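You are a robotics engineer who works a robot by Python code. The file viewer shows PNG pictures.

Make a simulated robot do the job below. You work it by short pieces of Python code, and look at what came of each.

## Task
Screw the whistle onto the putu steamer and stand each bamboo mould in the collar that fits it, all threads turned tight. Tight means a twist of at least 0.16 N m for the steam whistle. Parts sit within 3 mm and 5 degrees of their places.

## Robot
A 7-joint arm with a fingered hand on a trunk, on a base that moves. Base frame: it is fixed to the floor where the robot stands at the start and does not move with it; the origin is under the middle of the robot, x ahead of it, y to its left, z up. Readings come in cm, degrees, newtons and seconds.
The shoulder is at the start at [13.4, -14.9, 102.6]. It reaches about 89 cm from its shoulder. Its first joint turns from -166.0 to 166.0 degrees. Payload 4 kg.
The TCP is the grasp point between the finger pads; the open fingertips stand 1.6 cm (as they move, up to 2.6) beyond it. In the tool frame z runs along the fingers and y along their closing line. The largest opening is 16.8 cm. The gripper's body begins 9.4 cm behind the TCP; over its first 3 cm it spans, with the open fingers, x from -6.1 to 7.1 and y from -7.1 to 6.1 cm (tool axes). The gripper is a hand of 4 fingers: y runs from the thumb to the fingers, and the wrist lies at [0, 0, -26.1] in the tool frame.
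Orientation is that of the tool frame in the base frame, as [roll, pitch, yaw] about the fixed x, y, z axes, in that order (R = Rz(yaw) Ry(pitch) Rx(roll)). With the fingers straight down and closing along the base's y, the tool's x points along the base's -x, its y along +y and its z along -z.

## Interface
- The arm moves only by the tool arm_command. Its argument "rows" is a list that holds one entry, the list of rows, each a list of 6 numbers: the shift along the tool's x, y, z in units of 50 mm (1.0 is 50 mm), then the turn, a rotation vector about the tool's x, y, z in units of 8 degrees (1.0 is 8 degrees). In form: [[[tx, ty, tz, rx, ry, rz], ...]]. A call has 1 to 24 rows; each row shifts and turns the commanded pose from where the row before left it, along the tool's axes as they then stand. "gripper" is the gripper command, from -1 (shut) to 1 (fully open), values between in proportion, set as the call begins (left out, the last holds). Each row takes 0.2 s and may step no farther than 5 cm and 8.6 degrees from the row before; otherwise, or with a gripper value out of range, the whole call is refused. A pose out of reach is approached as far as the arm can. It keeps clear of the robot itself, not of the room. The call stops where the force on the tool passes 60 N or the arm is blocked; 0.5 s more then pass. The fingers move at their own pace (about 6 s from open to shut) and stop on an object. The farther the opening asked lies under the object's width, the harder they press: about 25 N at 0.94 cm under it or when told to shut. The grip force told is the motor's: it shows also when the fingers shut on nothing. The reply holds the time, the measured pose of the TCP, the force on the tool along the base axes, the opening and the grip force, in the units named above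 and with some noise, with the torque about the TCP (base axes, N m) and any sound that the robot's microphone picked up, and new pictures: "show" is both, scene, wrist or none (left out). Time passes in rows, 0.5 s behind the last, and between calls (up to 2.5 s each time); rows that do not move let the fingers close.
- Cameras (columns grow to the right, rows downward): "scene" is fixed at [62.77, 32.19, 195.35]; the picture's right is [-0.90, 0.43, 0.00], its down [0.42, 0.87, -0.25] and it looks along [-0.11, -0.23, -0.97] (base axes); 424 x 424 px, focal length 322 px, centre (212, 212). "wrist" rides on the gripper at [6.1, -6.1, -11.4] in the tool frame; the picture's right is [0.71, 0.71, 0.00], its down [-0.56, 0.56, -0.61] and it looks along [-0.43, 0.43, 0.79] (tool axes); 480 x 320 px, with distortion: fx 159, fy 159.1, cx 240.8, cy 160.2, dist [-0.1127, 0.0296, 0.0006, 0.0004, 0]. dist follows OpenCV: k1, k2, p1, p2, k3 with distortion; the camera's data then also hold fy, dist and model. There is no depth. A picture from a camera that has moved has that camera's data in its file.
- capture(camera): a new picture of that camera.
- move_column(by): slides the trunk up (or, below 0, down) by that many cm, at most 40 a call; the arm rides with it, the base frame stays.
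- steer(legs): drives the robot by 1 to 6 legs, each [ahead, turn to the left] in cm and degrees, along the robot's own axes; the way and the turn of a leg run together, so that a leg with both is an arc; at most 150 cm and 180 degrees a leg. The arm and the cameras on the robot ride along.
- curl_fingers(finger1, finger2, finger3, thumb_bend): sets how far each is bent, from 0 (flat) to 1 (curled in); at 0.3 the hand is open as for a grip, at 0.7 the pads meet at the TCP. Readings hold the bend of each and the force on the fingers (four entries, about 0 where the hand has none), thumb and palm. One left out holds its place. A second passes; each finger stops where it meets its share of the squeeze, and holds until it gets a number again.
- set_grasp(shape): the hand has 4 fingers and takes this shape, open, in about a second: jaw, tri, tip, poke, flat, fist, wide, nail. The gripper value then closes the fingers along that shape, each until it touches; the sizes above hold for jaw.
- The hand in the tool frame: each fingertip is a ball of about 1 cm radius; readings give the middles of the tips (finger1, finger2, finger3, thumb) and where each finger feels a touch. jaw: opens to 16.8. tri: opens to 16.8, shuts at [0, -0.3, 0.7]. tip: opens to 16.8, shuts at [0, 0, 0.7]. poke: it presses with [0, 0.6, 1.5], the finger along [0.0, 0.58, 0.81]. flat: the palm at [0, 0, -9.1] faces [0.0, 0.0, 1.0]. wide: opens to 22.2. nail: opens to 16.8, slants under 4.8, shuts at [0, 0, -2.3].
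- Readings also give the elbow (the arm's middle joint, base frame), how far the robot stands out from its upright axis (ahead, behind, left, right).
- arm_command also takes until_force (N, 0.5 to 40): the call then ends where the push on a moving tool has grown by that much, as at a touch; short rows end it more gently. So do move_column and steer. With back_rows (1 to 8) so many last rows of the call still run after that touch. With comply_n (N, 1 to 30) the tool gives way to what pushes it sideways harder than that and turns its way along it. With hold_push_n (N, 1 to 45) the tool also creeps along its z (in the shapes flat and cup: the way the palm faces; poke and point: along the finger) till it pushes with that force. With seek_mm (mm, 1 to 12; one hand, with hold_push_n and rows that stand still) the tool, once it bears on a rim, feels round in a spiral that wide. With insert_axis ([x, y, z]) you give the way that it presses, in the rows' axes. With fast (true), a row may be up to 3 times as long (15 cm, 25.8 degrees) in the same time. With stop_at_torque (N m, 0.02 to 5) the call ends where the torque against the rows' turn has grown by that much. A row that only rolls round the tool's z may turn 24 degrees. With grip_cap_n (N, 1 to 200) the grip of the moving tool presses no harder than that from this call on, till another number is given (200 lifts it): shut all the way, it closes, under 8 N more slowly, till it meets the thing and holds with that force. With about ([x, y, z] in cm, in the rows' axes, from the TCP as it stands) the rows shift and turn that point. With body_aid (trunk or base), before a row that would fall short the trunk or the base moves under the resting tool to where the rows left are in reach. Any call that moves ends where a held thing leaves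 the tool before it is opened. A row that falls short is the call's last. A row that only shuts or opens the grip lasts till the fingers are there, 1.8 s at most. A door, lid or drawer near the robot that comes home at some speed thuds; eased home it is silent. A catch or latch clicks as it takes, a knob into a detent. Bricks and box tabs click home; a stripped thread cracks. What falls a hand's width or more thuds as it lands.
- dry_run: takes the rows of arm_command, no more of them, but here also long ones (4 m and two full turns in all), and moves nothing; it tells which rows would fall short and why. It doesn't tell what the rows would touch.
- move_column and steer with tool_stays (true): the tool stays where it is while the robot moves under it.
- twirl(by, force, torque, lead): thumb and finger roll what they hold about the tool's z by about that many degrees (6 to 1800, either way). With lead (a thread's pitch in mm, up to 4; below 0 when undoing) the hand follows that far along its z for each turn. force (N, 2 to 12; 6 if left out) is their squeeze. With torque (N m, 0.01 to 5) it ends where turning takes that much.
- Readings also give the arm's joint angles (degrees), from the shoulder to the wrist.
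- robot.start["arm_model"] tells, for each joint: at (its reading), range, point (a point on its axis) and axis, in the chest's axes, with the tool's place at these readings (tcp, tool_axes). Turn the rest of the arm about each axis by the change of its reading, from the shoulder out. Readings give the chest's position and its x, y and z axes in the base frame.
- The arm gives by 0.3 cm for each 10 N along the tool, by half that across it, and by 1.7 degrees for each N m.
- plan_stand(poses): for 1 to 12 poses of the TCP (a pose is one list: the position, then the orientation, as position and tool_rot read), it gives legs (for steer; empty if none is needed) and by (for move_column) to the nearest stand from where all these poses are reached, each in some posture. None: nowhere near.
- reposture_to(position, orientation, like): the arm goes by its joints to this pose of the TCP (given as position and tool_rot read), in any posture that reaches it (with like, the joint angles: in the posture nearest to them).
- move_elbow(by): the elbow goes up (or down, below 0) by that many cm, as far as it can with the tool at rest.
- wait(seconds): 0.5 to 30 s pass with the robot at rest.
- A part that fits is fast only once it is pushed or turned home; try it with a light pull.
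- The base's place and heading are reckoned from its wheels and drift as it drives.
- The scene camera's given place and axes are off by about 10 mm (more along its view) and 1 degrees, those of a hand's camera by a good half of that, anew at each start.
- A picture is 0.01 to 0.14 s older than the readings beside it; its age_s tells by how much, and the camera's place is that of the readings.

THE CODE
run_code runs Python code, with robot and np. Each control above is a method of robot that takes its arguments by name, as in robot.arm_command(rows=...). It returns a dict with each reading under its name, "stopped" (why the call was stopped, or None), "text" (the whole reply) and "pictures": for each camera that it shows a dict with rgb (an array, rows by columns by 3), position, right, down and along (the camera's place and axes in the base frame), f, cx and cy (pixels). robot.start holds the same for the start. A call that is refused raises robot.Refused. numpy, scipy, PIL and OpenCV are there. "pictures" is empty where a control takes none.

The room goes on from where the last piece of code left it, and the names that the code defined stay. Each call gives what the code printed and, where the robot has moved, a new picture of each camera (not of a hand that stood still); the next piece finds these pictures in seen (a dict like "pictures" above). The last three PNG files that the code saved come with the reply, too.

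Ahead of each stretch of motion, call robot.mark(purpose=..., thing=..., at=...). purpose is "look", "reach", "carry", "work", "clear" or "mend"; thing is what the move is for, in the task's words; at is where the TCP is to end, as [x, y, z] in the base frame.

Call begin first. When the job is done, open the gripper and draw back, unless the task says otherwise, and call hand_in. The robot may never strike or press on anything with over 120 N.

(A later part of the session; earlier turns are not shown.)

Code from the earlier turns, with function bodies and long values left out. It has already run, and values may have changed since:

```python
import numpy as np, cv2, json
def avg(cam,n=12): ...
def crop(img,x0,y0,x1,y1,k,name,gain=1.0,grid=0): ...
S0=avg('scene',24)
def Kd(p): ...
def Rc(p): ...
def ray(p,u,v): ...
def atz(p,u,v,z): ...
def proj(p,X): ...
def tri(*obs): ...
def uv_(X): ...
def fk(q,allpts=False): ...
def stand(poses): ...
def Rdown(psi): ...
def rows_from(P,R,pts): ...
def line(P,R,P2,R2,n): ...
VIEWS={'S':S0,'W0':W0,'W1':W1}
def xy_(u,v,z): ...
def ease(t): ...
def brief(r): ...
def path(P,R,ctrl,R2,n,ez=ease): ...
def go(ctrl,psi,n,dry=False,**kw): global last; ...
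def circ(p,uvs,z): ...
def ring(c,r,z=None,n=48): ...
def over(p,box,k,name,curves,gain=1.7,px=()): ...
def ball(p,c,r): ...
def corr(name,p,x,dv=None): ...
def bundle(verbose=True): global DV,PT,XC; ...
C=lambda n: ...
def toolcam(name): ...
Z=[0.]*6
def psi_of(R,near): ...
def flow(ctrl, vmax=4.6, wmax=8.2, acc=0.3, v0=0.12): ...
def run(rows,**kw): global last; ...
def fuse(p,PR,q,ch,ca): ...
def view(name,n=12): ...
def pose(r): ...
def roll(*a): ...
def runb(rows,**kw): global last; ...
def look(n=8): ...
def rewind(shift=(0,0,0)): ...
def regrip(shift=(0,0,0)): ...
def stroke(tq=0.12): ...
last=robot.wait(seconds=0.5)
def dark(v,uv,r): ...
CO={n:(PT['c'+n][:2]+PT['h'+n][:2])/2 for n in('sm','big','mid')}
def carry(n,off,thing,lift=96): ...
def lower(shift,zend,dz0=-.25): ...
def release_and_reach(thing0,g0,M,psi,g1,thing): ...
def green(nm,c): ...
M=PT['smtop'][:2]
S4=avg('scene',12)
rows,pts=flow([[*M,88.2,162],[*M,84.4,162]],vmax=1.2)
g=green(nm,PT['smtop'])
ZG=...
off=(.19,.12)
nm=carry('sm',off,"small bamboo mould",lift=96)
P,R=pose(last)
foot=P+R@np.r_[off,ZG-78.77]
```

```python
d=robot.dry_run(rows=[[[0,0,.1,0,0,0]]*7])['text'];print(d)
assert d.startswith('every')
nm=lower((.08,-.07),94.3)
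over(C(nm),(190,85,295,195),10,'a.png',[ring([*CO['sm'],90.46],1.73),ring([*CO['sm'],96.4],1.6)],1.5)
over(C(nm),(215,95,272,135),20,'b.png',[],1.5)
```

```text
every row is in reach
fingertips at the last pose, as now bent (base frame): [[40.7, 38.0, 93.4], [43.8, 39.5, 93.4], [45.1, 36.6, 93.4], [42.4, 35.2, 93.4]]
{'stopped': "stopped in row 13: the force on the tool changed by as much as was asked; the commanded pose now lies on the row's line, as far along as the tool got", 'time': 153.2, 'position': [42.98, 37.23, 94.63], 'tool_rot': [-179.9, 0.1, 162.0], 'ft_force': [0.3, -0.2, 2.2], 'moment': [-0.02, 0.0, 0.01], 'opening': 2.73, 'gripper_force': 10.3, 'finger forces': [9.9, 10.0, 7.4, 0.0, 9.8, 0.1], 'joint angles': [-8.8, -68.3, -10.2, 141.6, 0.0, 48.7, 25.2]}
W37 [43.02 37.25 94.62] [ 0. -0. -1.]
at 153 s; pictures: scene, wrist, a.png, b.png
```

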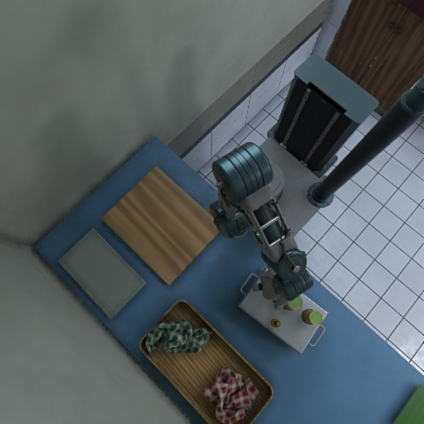

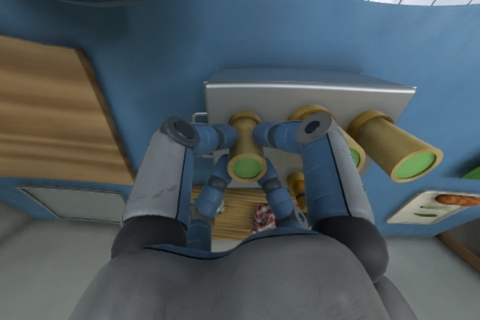

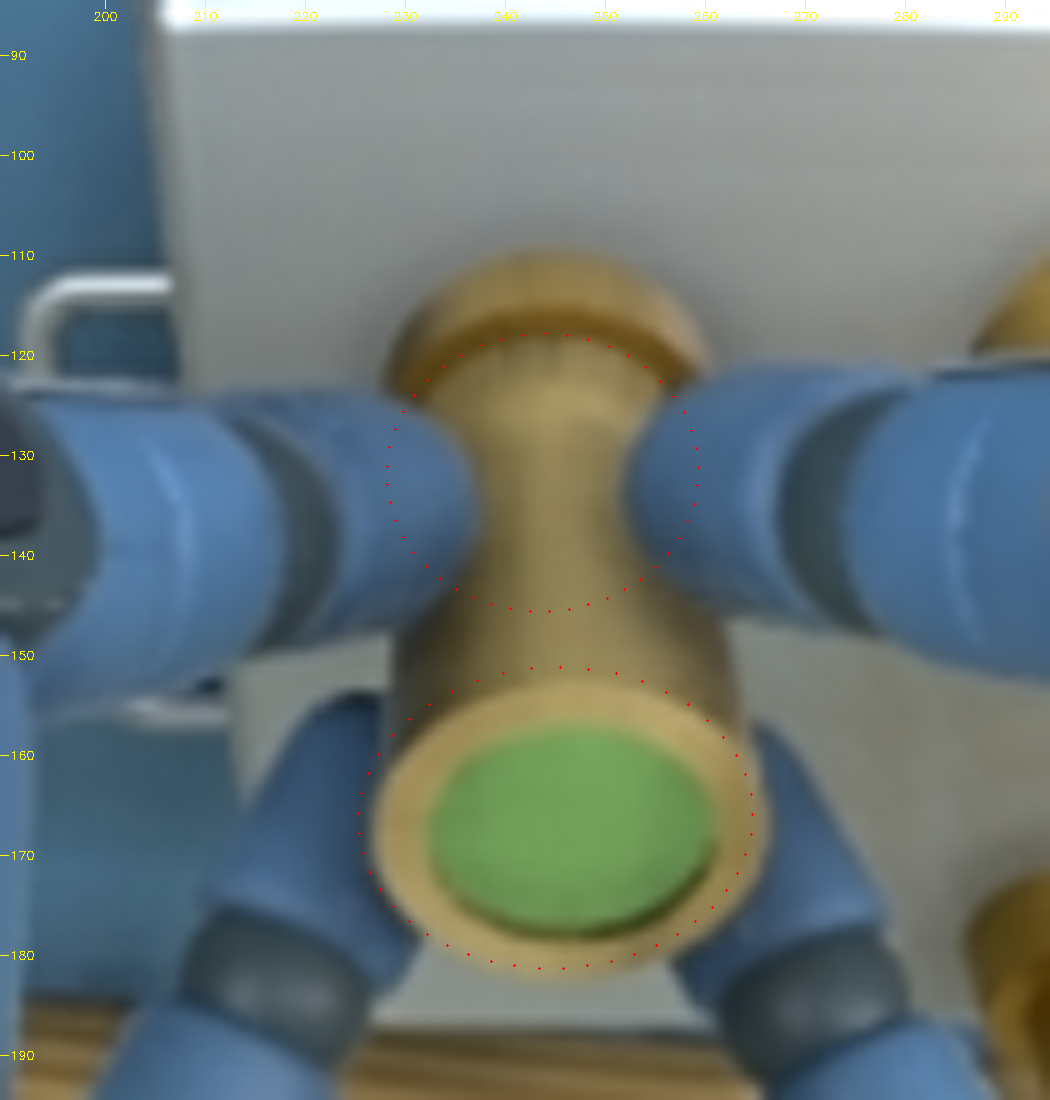

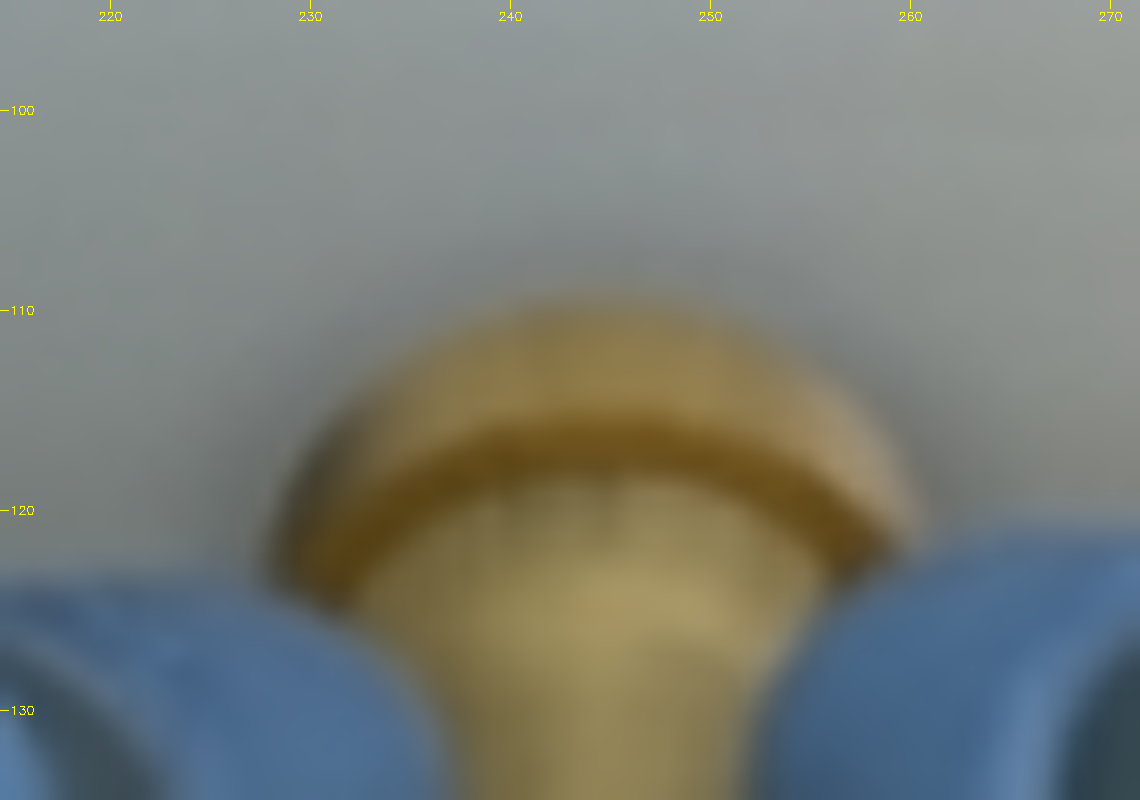

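```python
P,R=pose(last)
robot.mark(purpose="clear",thing="small bamboo mould",at=[58,26,105])
runb([Z],gripper=-0.35);assert max(last['finger forces'])<.6
rows,pts=flow([[*P[:2],98,162],[*P[:2],104.5,162],[58,26,105,162]])
d=robot.dry_run(rows=[rows])['text'];print(d);assert d.startswith('every')
runb(rows,gripper=0.0);nm=look(16)
cur=[]
for n,r_ in(('sm',1.6),('big',2.4),('mid',2.0)):cur+=[ring(PT['c'+n],r_,96.4)]
cur+=[ring(PT['stub'],.53,95.0),ring(PT['stub'],1.08,88.9)]
over(C(nm),(300,0,440,150),7,'a.png',cur,1.3)
S5=avg('scene',16);VIEWS['S5']=S5
over(C('S5'),(230,258,335,363),9,'b.png',cur,1.4)
crop(np.hstack([S0['rgb'],S5['rgb']]),0,0,848,424,2,'c.png',1.3);
```

```text
{'stopped': None, 'time': 154.3, 'position': [42.98, 37.24, 94.6], 'tool_rot': [-179.9, 0.1, 162.0], 'ft_force': [-0.5, 0.5, 0.4], 'moment': [0.02, 0.01, 0.0], 'opening': 5.54, 'gripper_force': 0.0, 'finger forces': [0.0, 0.1, 0.0, 0.0, 0.1, 0.0], 'joint angles': [-8.8, -68.3, -10.1, 141.6, 0.0, 48.6, 25.1]}
mean force [0.08, -0.18, 0.47]
every row is in reach
fingertips at the last pose, as now bent (base frame): [[54.6, 27.0, 104.5], [59.3, 29.4, 104.5], [61.7, 24.7, 104.4], [57.0, 22.4, 104.3]]
{'stopped': None, 'time': 156.8, 'position': [58.23, 25.82, 105.21], 'tool_rot': [-179.9, -0.1, 162.0], 'ft_force': [0.2, 0.2, 0.3], 'moment': [-0.02, -0.01, 0.0], 'opening': 8.4, 'gripper_force': 0.0, 'finger forces': [0.1, 0.1, 0.0, 0.1, 0.0, 0.0], 'joint angles': [20.5, -62.5, -22.1, 129.2, 0.0, 73.0, -9.9]}
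W38 [ 58.16  25.85 105.14] [-0. -0. -1.]
at 157 s; pictures: scene, wrist, a.png, b.png, c.png
```

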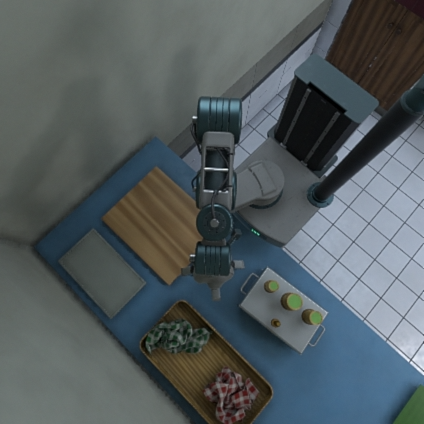

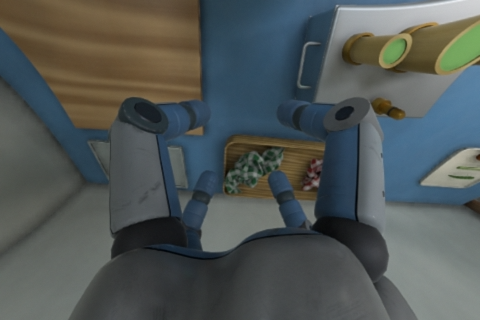

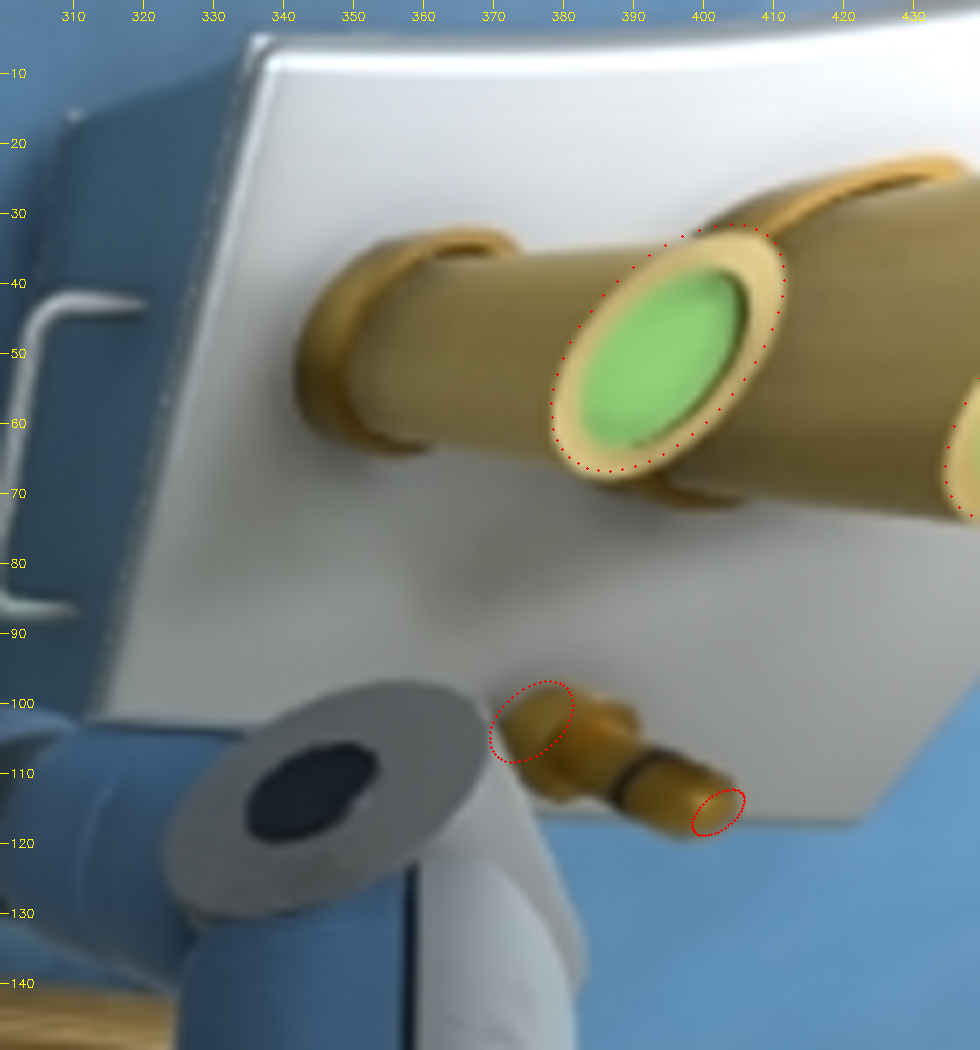

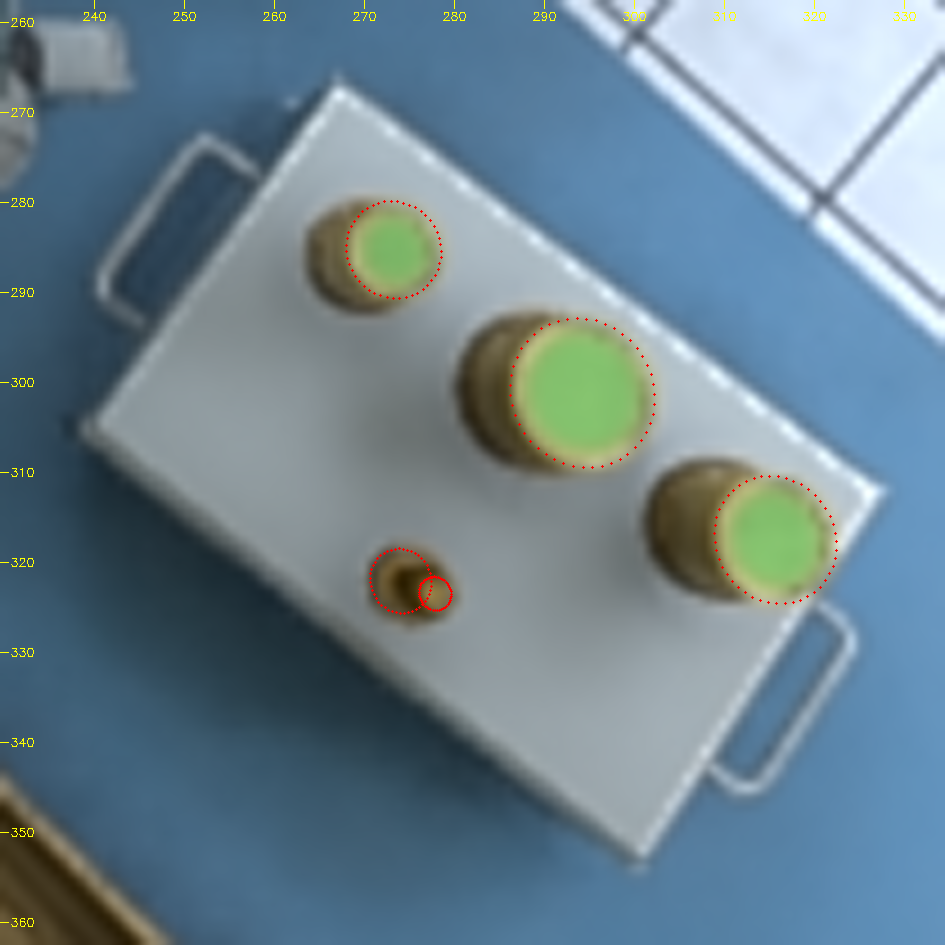

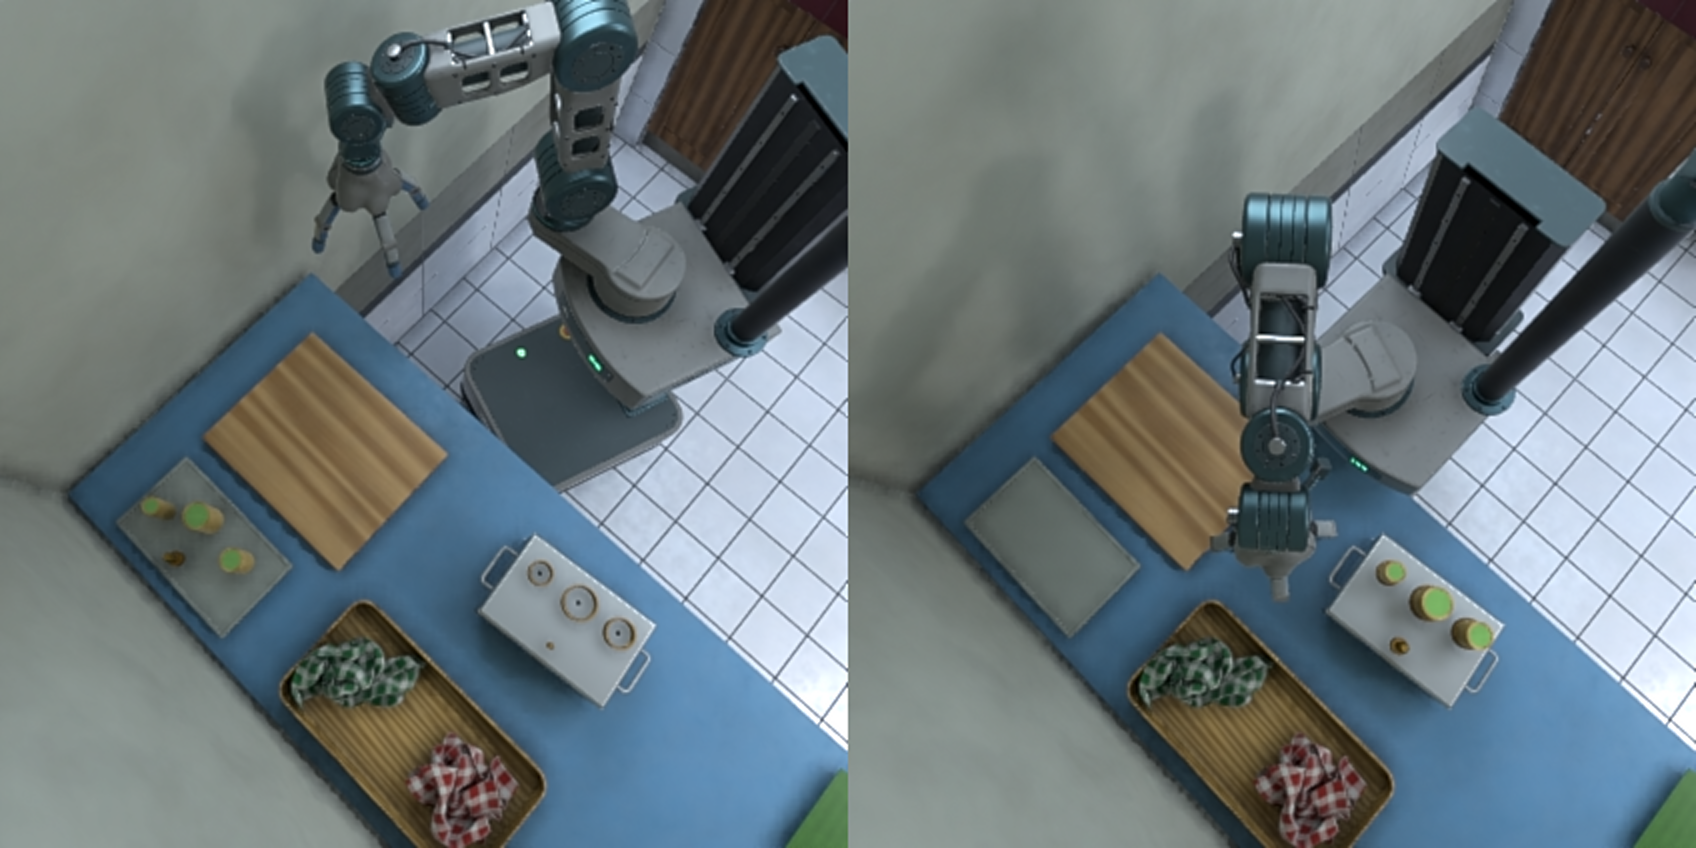

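Request:
hand_in()

```text
Handed in.
```

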